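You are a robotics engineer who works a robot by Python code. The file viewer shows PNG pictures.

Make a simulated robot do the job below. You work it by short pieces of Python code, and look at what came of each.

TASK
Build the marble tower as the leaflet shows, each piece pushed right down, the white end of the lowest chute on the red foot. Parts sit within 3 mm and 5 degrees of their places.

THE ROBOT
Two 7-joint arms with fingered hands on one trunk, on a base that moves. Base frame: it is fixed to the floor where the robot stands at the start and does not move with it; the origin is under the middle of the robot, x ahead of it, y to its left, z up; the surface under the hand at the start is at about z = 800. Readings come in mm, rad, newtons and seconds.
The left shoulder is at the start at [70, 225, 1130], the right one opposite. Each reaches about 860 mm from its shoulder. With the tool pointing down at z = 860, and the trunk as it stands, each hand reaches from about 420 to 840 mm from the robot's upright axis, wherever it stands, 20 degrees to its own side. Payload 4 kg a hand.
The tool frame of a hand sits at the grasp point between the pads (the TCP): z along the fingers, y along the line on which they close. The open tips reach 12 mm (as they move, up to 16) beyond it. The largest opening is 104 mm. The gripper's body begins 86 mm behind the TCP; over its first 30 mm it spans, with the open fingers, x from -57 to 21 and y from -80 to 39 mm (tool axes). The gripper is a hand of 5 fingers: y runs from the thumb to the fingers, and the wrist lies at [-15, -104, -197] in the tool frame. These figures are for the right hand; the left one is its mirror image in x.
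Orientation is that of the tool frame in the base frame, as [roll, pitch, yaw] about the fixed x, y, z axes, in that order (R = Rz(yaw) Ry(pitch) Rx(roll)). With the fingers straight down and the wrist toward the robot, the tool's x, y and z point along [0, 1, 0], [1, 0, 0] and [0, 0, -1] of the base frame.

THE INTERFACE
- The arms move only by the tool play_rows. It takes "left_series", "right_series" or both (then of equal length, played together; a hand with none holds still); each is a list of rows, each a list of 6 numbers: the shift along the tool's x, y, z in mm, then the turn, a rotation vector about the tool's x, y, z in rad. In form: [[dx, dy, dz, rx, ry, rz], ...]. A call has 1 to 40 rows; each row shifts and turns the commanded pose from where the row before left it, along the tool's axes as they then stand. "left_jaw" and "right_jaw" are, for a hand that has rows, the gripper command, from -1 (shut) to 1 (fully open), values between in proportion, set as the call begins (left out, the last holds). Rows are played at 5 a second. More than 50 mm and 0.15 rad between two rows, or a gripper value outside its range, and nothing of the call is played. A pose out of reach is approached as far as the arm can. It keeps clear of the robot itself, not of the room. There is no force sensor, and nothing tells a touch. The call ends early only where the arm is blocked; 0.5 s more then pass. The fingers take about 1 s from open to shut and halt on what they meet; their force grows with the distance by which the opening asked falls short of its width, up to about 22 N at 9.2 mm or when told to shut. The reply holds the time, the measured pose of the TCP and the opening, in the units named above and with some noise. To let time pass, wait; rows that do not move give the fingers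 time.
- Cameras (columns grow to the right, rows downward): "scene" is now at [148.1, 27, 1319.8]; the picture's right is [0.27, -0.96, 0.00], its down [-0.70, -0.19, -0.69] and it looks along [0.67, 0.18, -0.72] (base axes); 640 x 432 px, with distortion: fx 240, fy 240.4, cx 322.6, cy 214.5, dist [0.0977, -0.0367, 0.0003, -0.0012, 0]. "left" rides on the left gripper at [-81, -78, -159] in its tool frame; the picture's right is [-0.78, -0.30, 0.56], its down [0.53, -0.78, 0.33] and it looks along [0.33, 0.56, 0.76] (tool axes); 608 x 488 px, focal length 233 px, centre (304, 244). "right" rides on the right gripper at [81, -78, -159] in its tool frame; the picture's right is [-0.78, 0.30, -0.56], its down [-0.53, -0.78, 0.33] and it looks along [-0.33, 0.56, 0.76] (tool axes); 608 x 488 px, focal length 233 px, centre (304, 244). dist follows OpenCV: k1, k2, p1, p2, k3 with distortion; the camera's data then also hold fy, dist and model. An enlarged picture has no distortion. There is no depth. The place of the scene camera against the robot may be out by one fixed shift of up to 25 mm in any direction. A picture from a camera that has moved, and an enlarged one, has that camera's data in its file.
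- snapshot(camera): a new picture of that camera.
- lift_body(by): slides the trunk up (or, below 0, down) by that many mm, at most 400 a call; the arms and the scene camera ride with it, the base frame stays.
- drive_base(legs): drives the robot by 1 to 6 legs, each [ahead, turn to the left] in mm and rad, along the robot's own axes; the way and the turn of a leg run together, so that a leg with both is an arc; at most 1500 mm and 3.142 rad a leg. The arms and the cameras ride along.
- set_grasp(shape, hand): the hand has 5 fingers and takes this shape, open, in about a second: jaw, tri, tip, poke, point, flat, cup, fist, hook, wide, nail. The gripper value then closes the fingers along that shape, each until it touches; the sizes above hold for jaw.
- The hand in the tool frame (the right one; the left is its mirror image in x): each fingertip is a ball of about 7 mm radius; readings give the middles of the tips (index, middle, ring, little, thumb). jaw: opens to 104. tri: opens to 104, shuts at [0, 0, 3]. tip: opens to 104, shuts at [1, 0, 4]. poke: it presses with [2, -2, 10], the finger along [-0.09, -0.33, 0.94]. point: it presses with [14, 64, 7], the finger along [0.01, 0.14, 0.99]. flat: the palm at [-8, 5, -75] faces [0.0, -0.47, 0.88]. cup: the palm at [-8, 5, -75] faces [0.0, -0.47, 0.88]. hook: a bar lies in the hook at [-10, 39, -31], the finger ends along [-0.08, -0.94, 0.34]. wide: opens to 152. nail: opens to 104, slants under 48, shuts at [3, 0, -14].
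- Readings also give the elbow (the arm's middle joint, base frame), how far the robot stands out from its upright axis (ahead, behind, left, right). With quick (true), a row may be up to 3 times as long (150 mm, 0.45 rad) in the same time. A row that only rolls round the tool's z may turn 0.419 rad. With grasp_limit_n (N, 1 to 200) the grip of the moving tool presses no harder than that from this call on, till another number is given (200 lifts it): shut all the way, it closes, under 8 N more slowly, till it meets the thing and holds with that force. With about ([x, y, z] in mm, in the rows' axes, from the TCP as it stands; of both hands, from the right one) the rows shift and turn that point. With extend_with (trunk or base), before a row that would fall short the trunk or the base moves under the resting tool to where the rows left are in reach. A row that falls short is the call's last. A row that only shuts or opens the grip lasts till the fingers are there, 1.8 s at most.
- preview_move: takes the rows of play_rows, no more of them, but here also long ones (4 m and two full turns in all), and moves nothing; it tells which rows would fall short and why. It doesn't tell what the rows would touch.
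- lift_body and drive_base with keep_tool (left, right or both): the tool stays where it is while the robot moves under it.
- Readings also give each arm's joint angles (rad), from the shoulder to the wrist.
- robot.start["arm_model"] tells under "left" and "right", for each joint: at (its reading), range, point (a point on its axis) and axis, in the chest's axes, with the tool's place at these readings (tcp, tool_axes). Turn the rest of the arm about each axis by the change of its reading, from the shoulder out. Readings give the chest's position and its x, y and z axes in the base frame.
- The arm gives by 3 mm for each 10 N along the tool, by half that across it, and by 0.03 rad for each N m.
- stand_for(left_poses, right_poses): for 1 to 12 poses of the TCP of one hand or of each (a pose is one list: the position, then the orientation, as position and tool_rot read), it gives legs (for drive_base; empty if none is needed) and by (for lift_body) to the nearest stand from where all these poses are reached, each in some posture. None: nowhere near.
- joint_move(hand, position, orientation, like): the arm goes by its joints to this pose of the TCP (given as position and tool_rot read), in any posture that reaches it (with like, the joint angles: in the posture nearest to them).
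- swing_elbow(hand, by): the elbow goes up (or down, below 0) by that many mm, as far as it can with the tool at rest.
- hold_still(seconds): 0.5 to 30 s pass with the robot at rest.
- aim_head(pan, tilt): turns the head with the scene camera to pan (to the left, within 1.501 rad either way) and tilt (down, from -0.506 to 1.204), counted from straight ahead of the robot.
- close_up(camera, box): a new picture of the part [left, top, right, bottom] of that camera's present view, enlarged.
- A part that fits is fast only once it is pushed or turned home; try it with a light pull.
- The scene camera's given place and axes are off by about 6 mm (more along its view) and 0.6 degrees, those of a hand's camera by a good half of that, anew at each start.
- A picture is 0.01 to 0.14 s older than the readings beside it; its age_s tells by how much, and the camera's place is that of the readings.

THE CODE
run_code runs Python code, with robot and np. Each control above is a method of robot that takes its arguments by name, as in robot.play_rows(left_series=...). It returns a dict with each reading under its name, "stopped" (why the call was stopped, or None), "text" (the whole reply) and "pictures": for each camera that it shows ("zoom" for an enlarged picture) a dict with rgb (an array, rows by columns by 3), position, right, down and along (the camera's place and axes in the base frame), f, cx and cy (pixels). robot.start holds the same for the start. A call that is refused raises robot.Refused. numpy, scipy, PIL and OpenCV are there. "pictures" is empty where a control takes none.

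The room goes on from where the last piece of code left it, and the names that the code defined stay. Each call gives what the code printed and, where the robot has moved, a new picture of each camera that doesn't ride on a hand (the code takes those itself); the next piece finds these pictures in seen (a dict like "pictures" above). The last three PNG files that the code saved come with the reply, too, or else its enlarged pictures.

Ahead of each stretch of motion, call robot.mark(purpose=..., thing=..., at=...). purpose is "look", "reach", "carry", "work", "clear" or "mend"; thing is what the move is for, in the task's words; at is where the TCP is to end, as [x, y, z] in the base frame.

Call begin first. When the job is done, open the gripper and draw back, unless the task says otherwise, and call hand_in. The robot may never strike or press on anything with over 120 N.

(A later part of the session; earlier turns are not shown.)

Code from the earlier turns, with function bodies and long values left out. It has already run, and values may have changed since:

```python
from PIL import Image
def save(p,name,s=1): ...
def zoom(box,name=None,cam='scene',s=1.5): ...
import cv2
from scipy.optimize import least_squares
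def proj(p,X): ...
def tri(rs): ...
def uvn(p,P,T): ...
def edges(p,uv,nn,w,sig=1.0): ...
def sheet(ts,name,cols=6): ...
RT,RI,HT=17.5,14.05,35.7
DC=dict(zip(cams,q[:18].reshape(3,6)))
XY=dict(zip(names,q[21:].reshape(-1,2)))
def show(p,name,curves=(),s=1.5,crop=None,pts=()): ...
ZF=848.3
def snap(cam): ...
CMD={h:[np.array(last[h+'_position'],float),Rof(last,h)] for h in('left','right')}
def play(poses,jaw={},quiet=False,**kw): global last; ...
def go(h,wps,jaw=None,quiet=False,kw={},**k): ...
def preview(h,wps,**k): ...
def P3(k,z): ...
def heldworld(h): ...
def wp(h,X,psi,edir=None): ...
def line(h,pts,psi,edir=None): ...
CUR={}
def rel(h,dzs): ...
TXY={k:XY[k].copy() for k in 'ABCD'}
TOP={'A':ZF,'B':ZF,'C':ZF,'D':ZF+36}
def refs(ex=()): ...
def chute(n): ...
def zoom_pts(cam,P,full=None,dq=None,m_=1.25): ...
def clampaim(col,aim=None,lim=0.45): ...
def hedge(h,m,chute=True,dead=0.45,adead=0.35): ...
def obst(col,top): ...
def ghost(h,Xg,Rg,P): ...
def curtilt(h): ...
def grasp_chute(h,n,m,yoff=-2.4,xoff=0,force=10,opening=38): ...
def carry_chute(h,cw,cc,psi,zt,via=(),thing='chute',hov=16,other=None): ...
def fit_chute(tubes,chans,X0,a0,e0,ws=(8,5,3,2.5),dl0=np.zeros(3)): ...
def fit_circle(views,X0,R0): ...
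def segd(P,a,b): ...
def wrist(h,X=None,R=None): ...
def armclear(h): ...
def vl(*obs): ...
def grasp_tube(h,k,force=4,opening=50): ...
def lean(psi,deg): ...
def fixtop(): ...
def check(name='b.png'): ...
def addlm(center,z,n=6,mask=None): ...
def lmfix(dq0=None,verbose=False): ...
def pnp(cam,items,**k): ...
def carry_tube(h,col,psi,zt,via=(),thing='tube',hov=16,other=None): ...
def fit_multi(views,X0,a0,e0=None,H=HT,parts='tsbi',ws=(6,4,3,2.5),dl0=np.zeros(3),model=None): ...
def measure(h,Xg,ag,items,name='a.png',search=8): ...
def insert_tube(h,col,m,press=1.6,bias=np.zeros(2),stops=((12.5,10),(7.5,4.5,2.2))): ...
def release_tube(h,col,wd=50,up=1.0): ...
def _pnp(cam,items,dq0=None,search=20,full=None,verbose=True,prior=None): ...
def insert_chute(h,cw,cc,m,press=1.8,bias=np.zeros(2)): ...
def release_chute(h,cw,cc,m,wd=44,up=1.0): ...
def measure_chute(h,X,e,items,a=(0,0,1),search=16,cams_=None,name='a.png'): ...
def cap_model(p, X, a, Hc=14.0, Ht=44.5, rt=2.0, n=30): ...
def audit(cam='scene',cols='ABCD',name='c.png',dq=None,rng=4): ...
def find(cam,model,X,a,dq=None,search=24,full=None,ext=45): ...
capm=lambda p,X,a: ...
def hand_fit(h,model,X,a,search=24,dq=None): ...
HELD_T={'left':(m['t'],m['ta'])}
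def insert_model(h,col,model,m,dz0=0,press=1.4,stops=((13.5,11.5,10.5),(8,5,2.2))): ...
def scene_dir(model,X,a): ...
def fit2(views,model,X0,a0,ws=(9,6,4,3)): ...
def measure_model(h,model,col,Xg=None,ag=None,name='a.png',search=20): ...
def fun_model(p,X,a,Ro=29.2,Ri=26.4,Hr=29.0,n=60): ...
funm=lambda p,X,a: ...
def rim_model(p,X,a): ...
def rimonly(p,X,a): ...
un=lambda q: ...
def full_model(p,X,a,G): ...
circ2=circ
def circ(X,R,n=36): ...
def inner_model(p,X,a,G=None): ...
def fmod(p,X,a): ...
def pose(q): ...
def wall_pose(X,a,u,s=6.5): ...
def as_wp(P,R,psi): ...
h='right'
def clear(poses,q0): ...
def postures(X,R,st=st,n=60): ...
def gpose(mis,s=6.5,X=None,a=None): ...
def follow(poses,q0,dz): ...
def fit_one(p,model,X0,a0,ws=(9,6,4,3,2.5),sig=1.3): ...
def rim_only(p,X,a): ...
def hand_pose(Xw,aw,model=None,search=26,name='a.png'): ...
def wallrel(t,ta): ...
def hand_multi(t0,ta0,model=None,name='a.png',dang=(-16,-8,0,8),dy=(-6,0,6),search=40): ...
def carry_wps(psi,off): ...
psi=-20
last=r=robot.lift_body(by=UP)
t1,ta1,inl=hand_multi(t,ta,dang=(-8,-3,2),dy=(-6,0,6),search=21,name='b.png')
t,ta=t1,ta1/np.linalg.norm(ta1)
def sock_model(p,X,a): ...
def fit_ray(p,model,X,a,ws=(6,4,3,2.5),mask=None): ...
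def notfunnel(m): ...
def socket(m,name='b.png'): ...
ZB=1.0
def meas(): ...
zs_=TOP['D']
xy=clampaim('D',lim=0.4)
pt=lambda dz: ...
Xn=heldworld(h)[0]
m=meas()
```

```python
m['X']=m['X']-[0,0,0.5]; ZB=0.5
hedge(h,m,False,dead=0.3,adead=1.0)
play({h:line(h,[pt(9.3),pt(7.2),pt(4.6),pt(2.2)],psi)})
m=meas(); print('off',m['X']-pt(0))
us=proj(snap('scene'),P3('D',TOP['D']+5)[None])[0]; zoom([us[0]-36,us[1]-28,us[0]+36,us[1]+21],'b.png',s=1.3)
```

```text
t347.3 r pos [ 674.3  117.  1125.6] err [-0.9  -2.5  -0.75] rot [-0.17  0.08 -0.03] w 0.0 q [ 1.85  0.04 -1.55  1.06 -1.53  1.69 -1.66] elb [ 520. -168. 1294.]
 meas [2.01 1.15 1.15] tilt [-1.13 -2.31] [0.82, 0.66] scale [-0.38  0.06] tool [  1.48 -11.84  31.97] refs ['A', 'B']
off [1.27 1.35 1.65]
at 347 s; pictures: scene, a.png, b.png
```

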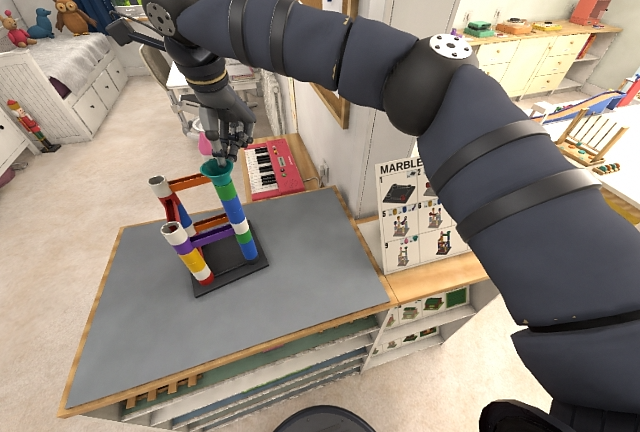

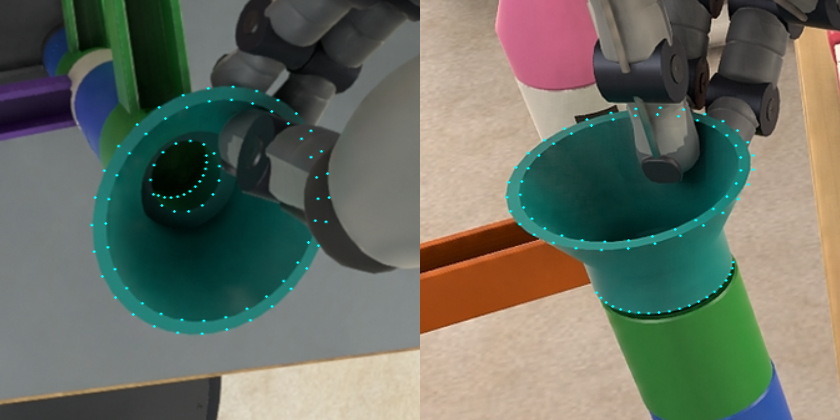

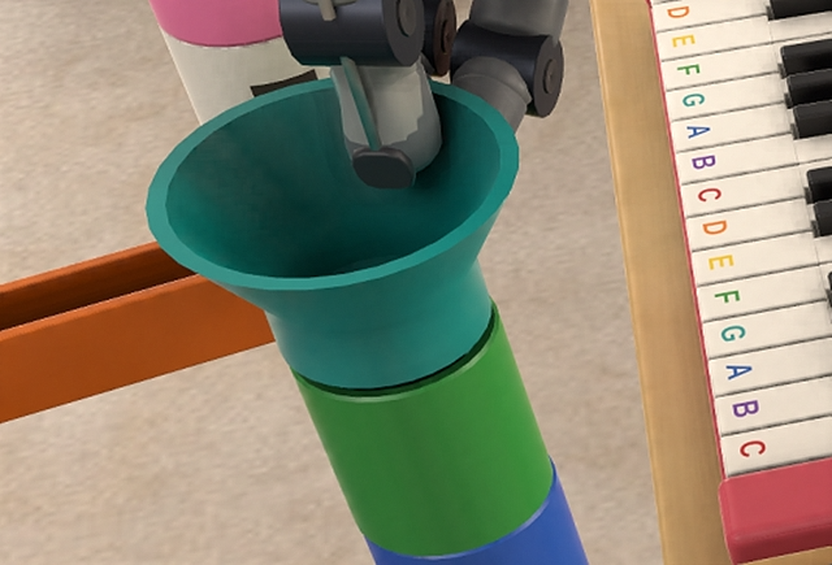

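```python
ap=heldworld(h)[1]; m2=dict(m); a_=ap+(m['a']-ap)*0.6; m2['a']=a_/np.linalg.norm(a_)
hedge(h,m2,False,dead=0.4,adead=0.5)
play({h:line(h,[pt(0.8),pt(-0.4),pt(-1.4)],psi)})
m=meas(); print('off',m['X']-pt(0),'vs nominal',m['X'][:2]-XY['D'])
us=proj(snap('scene'),P3('D',TOP['D']+5)[None])[0]; zoom([us[0]-36,us[1]-28,us[0]+36,us[1]+21],'b.png',s=1.3)
```

```text
t348.4 r pos [ 674.2  115.3 1122.9] err [-0.35 -3.92 -0.24] rot [-0.01  0.04  0.13] w 0.0 q [ 1.85  0.02 -1.56  1.04 -1.53  1.7  -1.68] elb [ 516. -166. 1294.]
 meas [ 1.11  0.25 -0.68] tilt [ 1.43 -1.05] [0.73, 0.7] scale [-0.46 -0.09] tool [  1.39 -12.84  31.63] refs ['A', 'B']
off [ 0.37  0.45 -0.18] vs nominal [1.11 0.25]
at 348 s; pictures: scene, a.png, b.png
```

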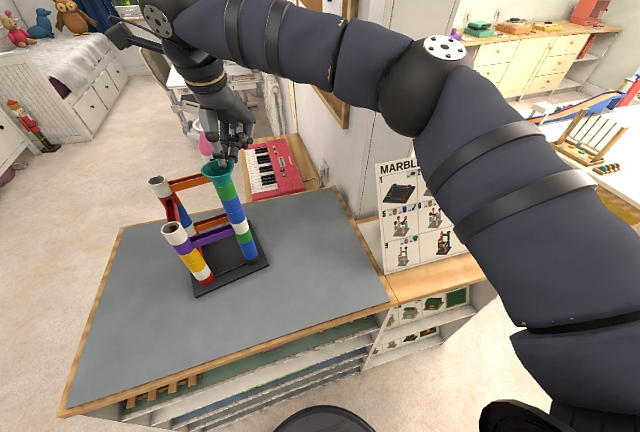

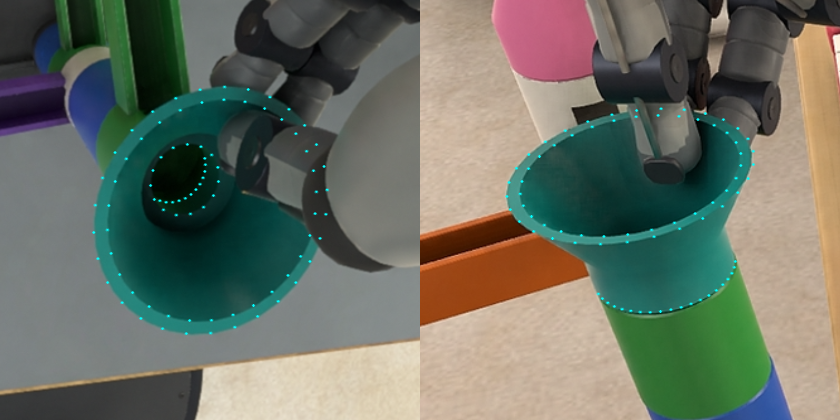

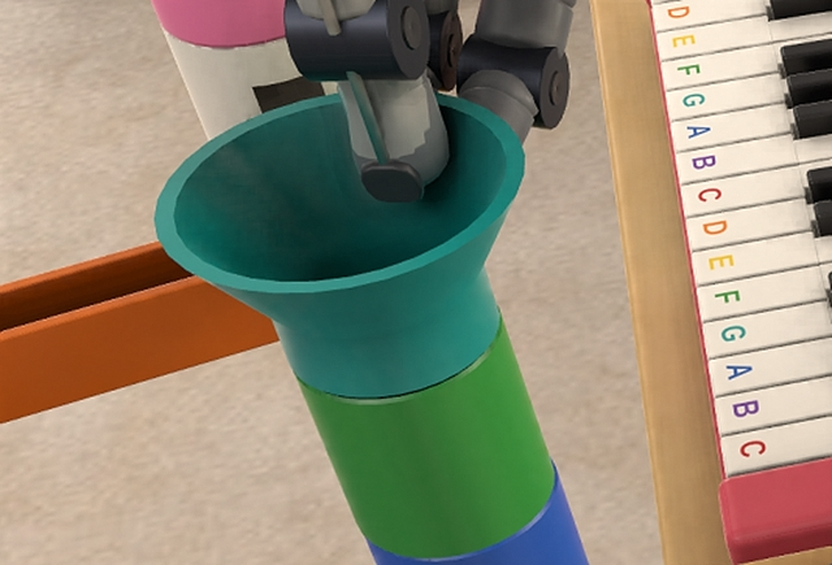

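```python
robot.mark(purpose='clear',thing='teal funnel',at=[640.,-70.,1190.])
r=play({h:rel(h,[0,0.6,0.6])},{h:24}); print(r['right_fingertips'])
m=measure_model(h,fmod,'D',Xg=m['X']-[0,0,ZB],ag=np.array([0,0,1.]),search=12); print('vs nominal',m['X'][:2]-XY['D'])
us=proj(snap('scene'),P3('D',TOP['D']+5)[None])[0]; zoom([us[0]-36,us[1]-28,us[0]+36,us[1]+21],'b.png',s=1.3)
```

```text
t350.3 r pos [ 672.7  117.8 1123.1] err [-1.85 -1.42 -0.64] rot [-0.01  0.04  0.13] w 25.4 q [ 1.85  0.02 -1.55  1.04 -1.53  1.71 -1.68] elb [ 516. -166. 1294.]
[[9.8, 18.5, 3.6], [-8.6, 20.0, 4.2], [-25.4, -7.4, -55.9], [-37.5, -8.6, -62.2], [-0.6, -20.4, 2.8]]
 meas [ 0.92  0.51 -0.84] tilt [0.12 0.07] [0.73, 0.73] scale [-0.53  0.03] tool [  1.35 -12.01  31.88] refs ['A', 'B']
vs nominal [0.92 0.51]
at 350 s; pictures: scene, a.png, b.png
```

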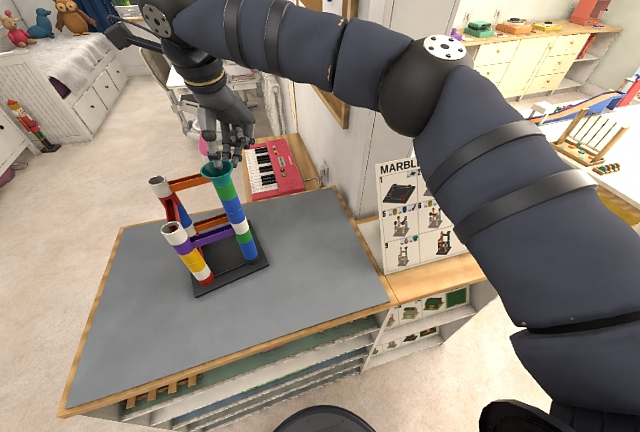

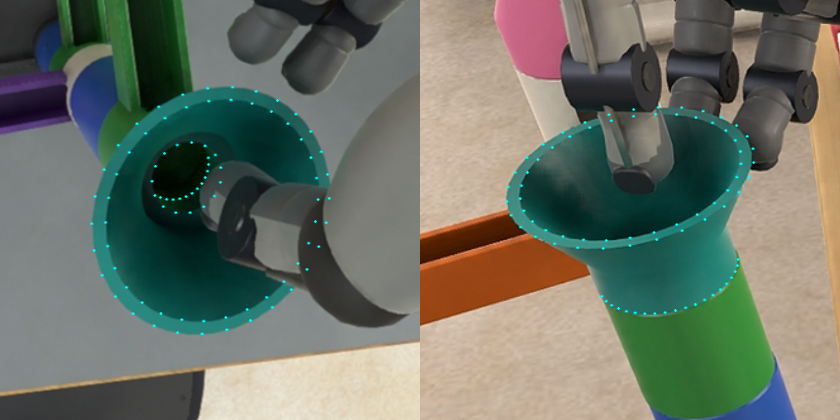

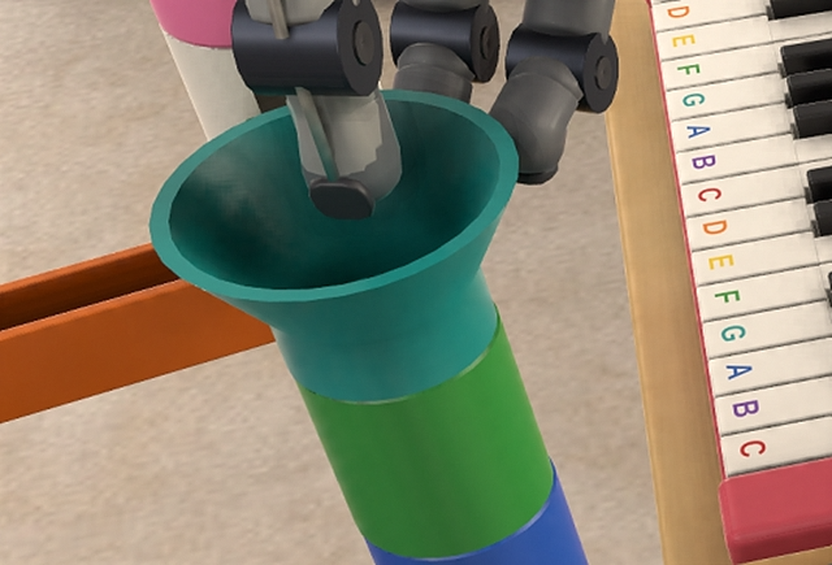

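```python
Xc,Rc=CMD[h]
wps=[as_wp(Xc-Rc[:,2]*55,Rc,psi),((600,-90,1200),0)]
tx=preview(h,wps,rnd=22); assert tx.startswith('every'),tx
robot.mark(purpose='clear',thing='teal funnel',at=[600.,-90.,1200.])
r=go(h,wps,jaw=52,v=36,rnd=22); armclear(h)
try: audit('scene','ABCD')
except Exception as e: print(e)
save(snap(h),'c.png',1.5)
zoom([110,118,310,305],'b.png',s=1.8)
```

```text
t352.8 r pos [ 598.9  -92.7 1198.4] err [-1.1 -2.7 -1.6] rot [-0.06 -0.03 -0.05] w 52.9 q [ 2.07  0.77 -1.49  2.05 -1.69  1.66 -1.79] elb [ 442. -406. 1323.]
 forearm axis to leaflet/wall 287, to tower axes 405
  s A 0 [-1.09 -0.7 ] 1.3 mm sides 0.90 arc 0.90
  s A 1 [-0.84 -0.11] 0.8 mm sides 1.00 arc 0.90
  s A 2 [-0.39 -0.16] 0.4 mm sides 1.00 arc 0.87
  s A 3 [-1.16 -0.84] 1.4 mm sides 0.83 arc 0.80
  s A 4 [ 0.38 -1.06] 1.1 mm sides 0.60 arc 0.77
  s A 5 [-0.26 -0.68] 0.7 mm sides 1.00 arc 1.00
  s B 0 [ 0.74 -1.69] 1.8 mm sides 0.53 arc 0.37
  s B 1 [ 3.31 -3.88] 5.1 mm sides 0.43 arc 0.13
  s B 2 [-0.66  1.32] 1.5 mm sides 0.33 arc 0.40
  s B 3 [-1.35  0.22] 1.4 mm sides 0.60 arc 0.70
  s B 4 [-0.83 -0.25] 0.9 mm sides 0.80 arc 0.47
  s B 5 [-0.78 -0.77] 1.1 mm sides 0.90 arc 0.50
  s B 6 [-2.38 -0.83] 2.5 mm sides 0.53 arc 0.73
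  s C 0 [0.43 0.35] 0.6 mm sides 0.47 arc 0.57
  s C 1 [2.52 4.09] 4.8 mm sides 0.40 arc 0.13
  s C 2 [-6.17  0.86] 6.2 mm sides 0.53 arc 0.13
  s C 3 [-3.5   1.67] 3.9 mm sides 0.53 arc 0.43
  s C 4 [1.51 4.1 ] 4.4 mm sides 0.50 arc 0.20
  s C 5 [-4.    2.22] 4.6 mm sides 0.47 arc 0.10
  s C 6 [-3.64  3.64] 5.2 mm sides 0.23 arc 0.20
  s C 7 [1.78 1.86] 2.6 mm sides 0.77 arc 0.13
  s D 0 [-1.41 -0.49] 1.5 mm sides 0.90 arc 0.87
  s D 1 [-1.16 -0.49] 1.3 mm sides 1.00 arc 1.00
  s D 2 [-1.54 -0.83] 1.7 mm sides 1.00 arc 0.63
  s D 3 [-1.37 -0.14] 1.4 mm sides 0.87 arc 0.97
  s D 4 [-1.19 -0.93] 1.5 mm sides 0.67 arc 0.83
  s D 5 [-0.78 -0.6 ] 1.0 mm sides 0.97 arc 1.00
  s D 6 [-1.53 -1.02] 1.8 mm sides 0.97 arc 0.93
  s D 7 [-1.58 -0.63] 1.7 mm sides 0.73 arc 0.57
at 353 s; pictures: scene, c.png, b.png
```

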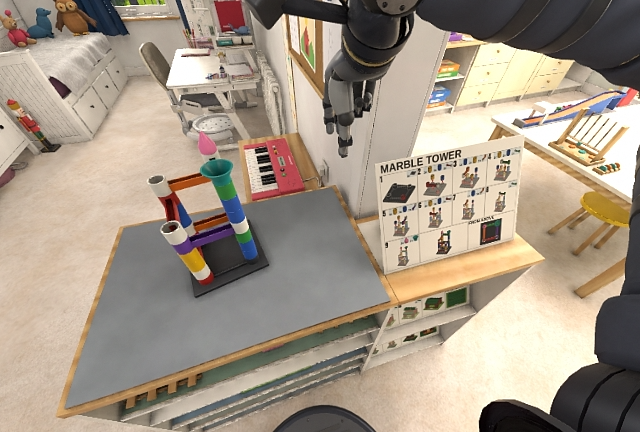

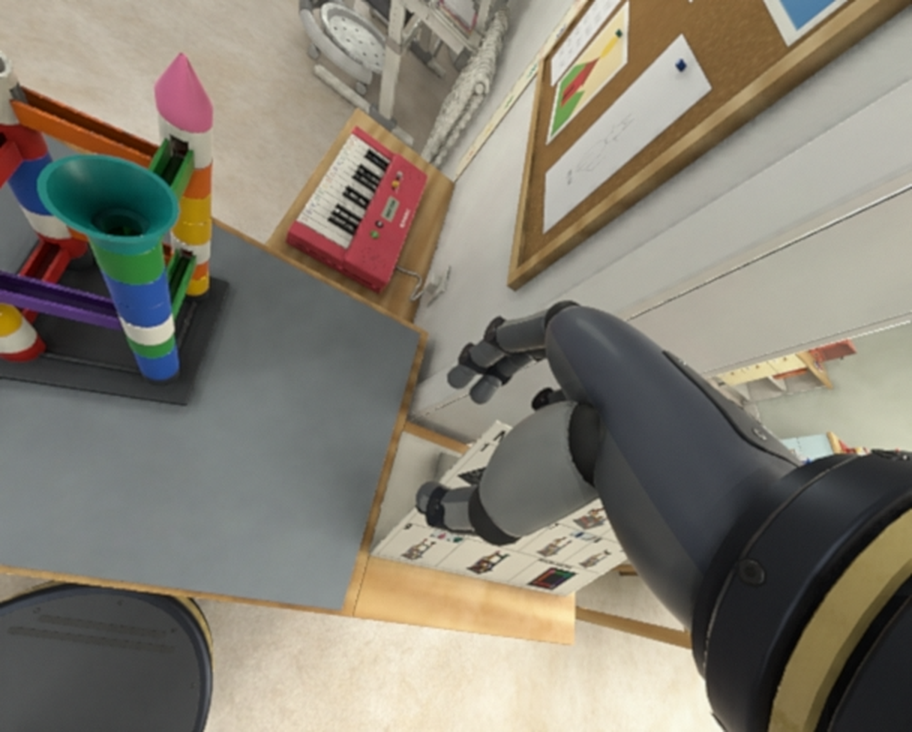

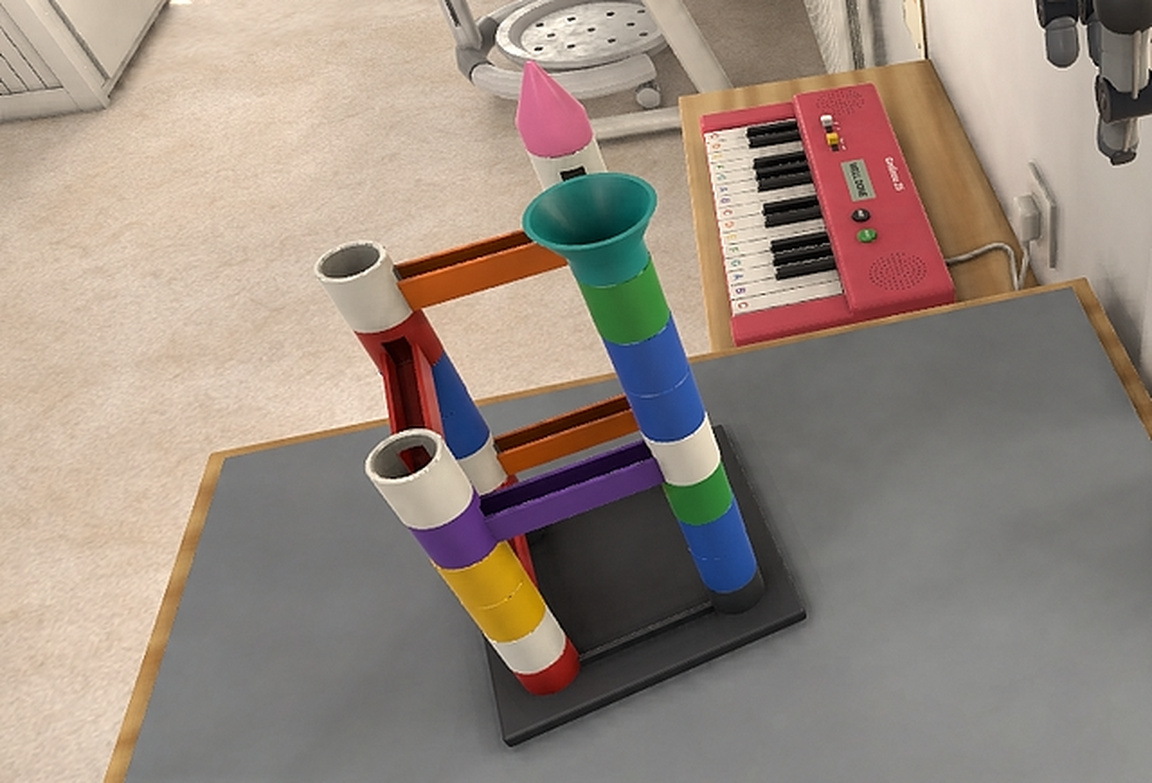

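```python
CUR['scene']=DC['scene']=lmfix()[0]
audit('scene','ABD',name='t.png')
for cam,cols in (('right','CD'),('left','AB')):
    try:
        items=[(k+'0',np.r_[XY[k],ZF],25.5) for k in ()]+[x for x in refs([]) ]
        CUR[cam],ob=pnp(cam,[x for x in refs([])],search=12,verbose=False,prior=np.array([.0015]*3+[1.0]*3)); print(cam,[o[0] for o in ob])
        audit(cam,cols,name='t.png')
    except Exception as e: print(cam,'err',e)
pl=zoom([372,130,524,275],None); pr=zoom([0,25,175,285],None,cam='right'); pL=snap('left')
save(pl,'a.png',1.8); save(pr,'b.png',1.6); save(pL,'c.png',1.6)
```

```text
s A 0 [-0.87 -0.46] 1.0 mm sides 0.93 arc 0.90
  s A 1 [-0.68  0.08] 0.7 mm sides 1.00 arc 0.97
  s A 2 [-0.03  0.07] 0.1 mm sides 1.00 arc 0.90
  s A 3 [-0.72 -0.66] 1.0 mm sides 0.83 arc 0.80
  s A 4 [ 0.8  -0.87] 1.2 mm sides 0.73 arc 0.77
  s A 5 [ 0.45 -0.43] 0.6 mm sides 1.00 arc 1.00
  s B 0 [ 1.91 -0.86] 2.1 mm sides 0.50 arc 0.27
  s B 1 [ 3.34 -3.96] 5.2 mm sides 0.43 arc 0.13
  s B 2 [-0.3   1.43] 1.5 mm sides 0.43 arc 0.43
  s B 3 [-0.92  0.36] 1.0 mm sides 0.67 arc 0.67
  s B 4 [-0.31 -0.12] 0.3 mm sides 0.70 arc 0.53
  s B 5 [-0.19 -0.66] 0.7 mm sides 0.90 arc 0.50
  s B 6 [-1.57 -0.72] 1.7 mm sides 0.63 arc 0.73
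  s D 0 [-1.3  -0.43] 1.4 mm sides 0.87 arc 0.90
  s D 1 [-0.99 -0.41] 1.1 mm sides 1.00 arc 1.00
  s D 2 [-1.35 -0.79] 1.6 mm sides 1.00 arc 0.53
  s D 3 [-0.95 -0.04] 1.0 mm sides 0.87 arc 0.97
  s D 4 [-0.7  -0.86] 1.1 mm sides 0.63 arc 0.87
  s D 5 [-0.11 -0.61] 0.6 mm sides 0.93 arc 1.00
  s D 6 [-1.05 -1.  ] 1.4 mm sides 1.00 arc 0.80
  s D 7 [-1.04 -0.63] 1.2 mm sides 0.80 arc 0.47
right []
  r C 0 [0.35 0.75] 0.8 mm sides 0.53 arc 0.57
  r C 1 [-0.48  1.15] 1.2 mm sides 0.73 arc 0.73
  r C 2 [-0.44  1.97] 2.0 mm sides 0.57 arc 0.63
  r C 3 [0.03 0.65] 0.6 mm sides 1.00 arc 0.60
  r C 4 [0.85 0.42] 0.9 mm sides 0.43 arc 1.00
  r C 5 [0.62 1.02] 1.2 mm sides 0.53 arc 0.63
  r C 6 [0.36 1.16] 1.2 mm sides 0.53 arc 0.57
  r C 7 [1.22 1.95] 2.3 mm sides 0.70 arc 0.43
  r D 0 [0.3  0.74] 0.8 mm sides 1.00 arc 0.90
  r D 1 [0.58 0.75] 0.9 mm sides 1.00 arc 1.00
  r D 2 [0.28 0.15] 0.3 mm sides 0.90 arc 0.17
  r D 3 [0.09 1.  ] 1.0 mm sides 0.73 arc 1.00
  r D 4 [0.31 0.01] 0.3 mm sides 1.00 arc 1.00
  r D 5 [0.95 0.33] 1.0 mm sides 0.93 arc 0.97
  r D 6 [ 0.66 -0.12] 0.7 mm sides 1.00 arc 0.77
  r D 7 [1.37 0.93] 1.7 mm sides 0.97 arc 0.93
left ['A', 'B']
  l A 0 [-0.69  0.03] 0.7 mm sides 0.90 arc 1.00
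  l A 1 [-0.47  0.69] 0.8 mm sides 1.00 arc 1.00
  l A 2 [0.09 0.2 ] 0.2 mm sides 1.00 arc 0.90
  l A 3 [0.54 0.31] 0.6 mm sides 1.00 arc 0.73
  l A 4 [ 0.92 -0.22] 0.9 mm sides 0.93 arc 0.93
  l A 5 [ 0.66 -0.11] 0.7 mm sides 1.00 arc 1.00
  l B 0 [-0.67 -0.05] 0.7 mm sides 0.50 arc 0.57
  l B 1 [-0.53  0.93] 1.1 mm sides 0.83 arc 0.60
  l B 2 [0.01 1.67] 1.7 mm sides 0.93 arc 1.00
  l B 3 [-0.07  0.44] 0.4 mm sides 0.93 arc 0.93
  l B 4 [ 0.1  -0.14] 0.2 mm sides 0.50 arc 0.67
  l B 5 [ 0.43 -0.36] 0.6 mm sides 0.80 arc 0.57
  l B 6 [-0.9 -0.2] 0.9 mm sides 1.00 arc 1.00
at 353 s; pictures: a.png, b.png, c.png
```

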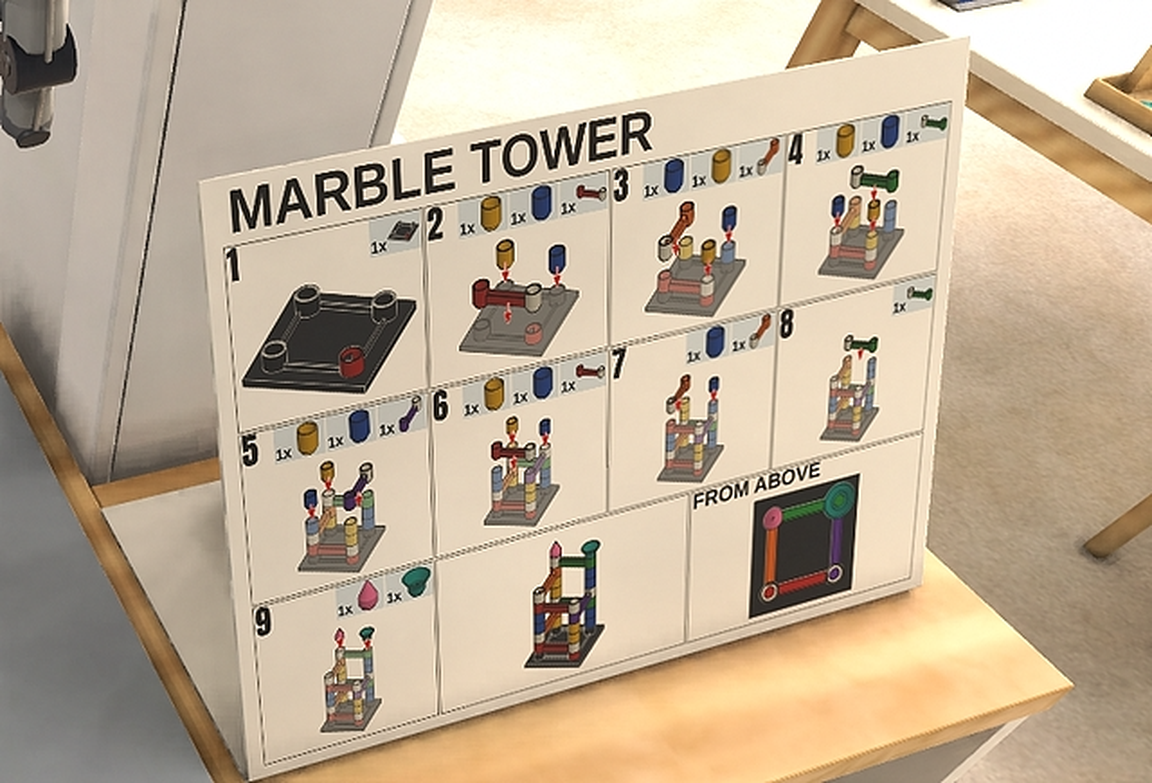

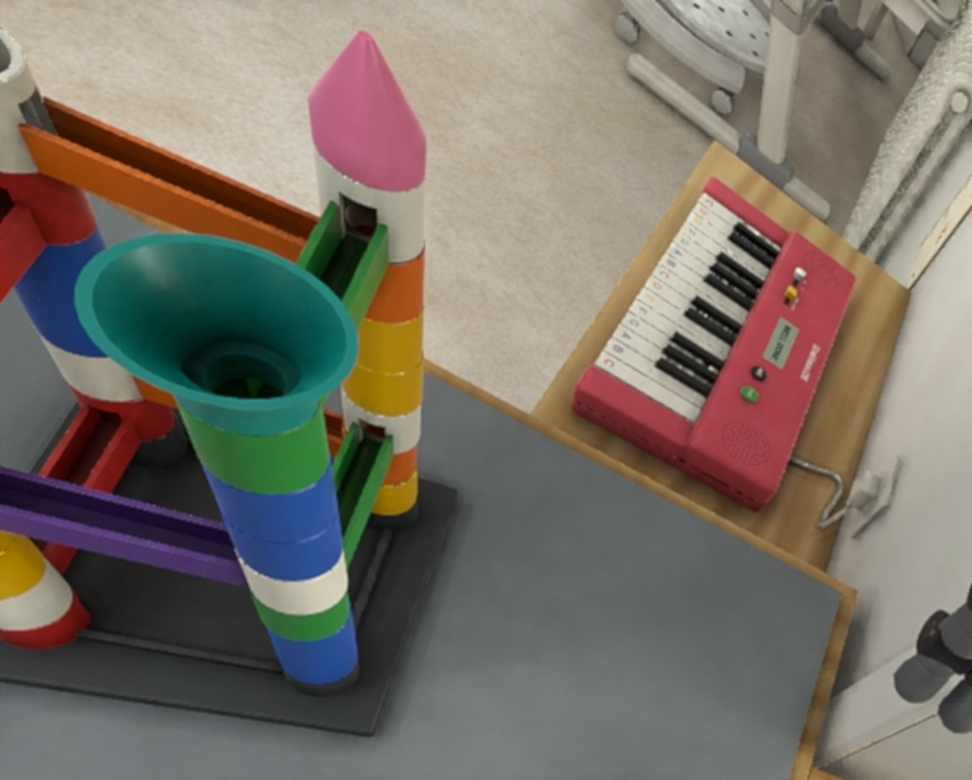

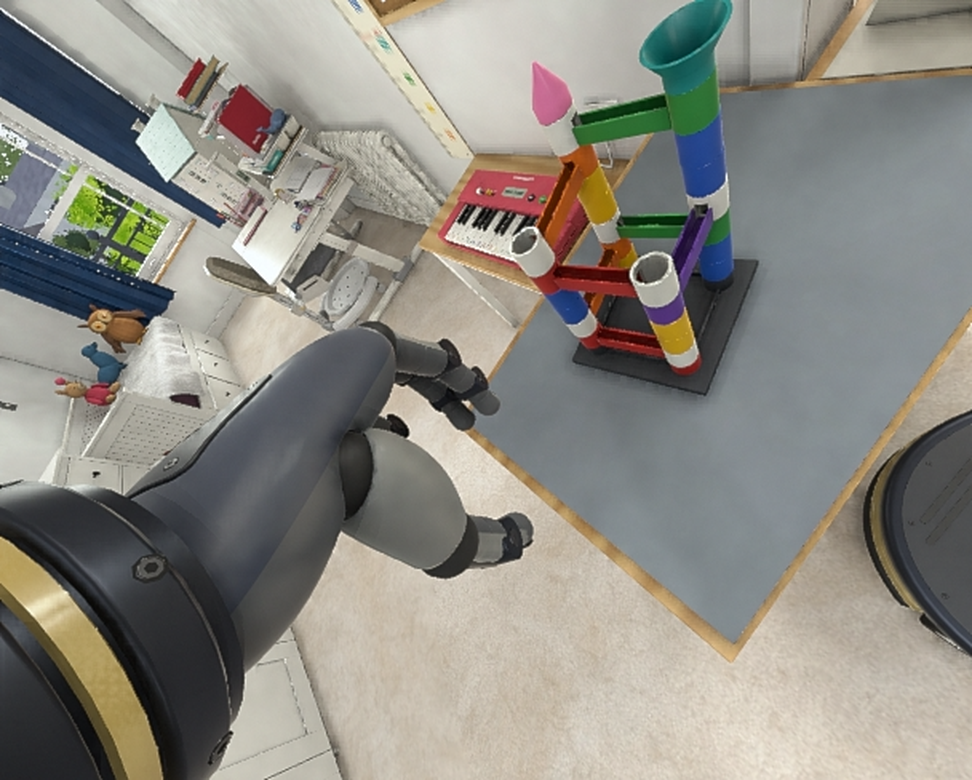

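```python
Z=np.array([0,0,1.])
for nm,model,col in (('funnel',funm,'D'),('cap',capm,'C')):
    vs=[]
    for cam in ('left','scene'):
        try:
            p,Xx=find(cam,model,P3(col,TOP[col]),Z,dq=CUR[cam],search=10); vs.append(p)
        except Exception as e: print(nm,cam,e)
    m=fit2(vs,model,P3(col,TOP[col]),Z,ws=(6,4,3)); print(nm,m['X']-P3(col,TOP[col]),m['a'][:2]*57.3,m['inl']); sheet(m['tiles'],nm+'.png',2)
print(last['left_width'],last['right_width'],last['left_position'],last['right_position'])
```

```text
funnel [ 0.86  0.64 -0.33] [ 0.41 -0.2 ] [0.79, 0.92]
cap [ 0.31  1.14 -0.94] [ 0.55 -0.59] [0.96, 0.8]
52.8 52.9 [522.2, 420.0, 1158.8] [598.9, -92.7, 1198.4]
at 353 s; pictures: funnel.png, cap.png
```

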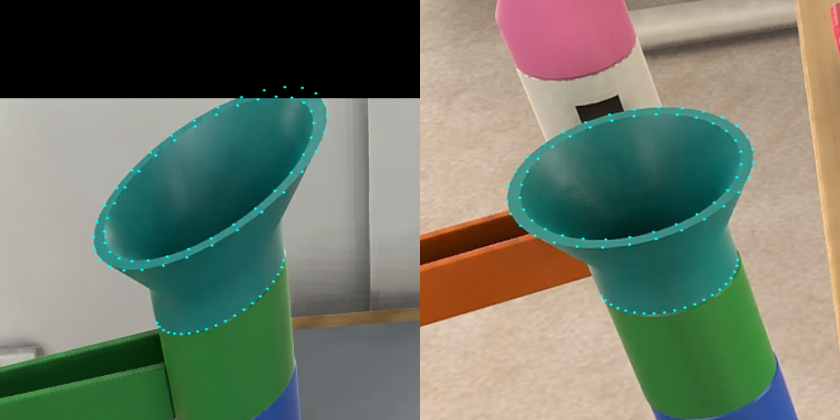

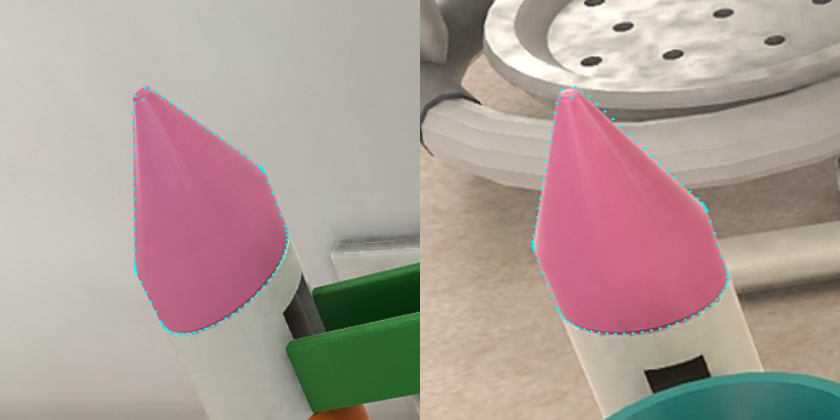

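Request:
hand_in()

```text
Handed in.
```

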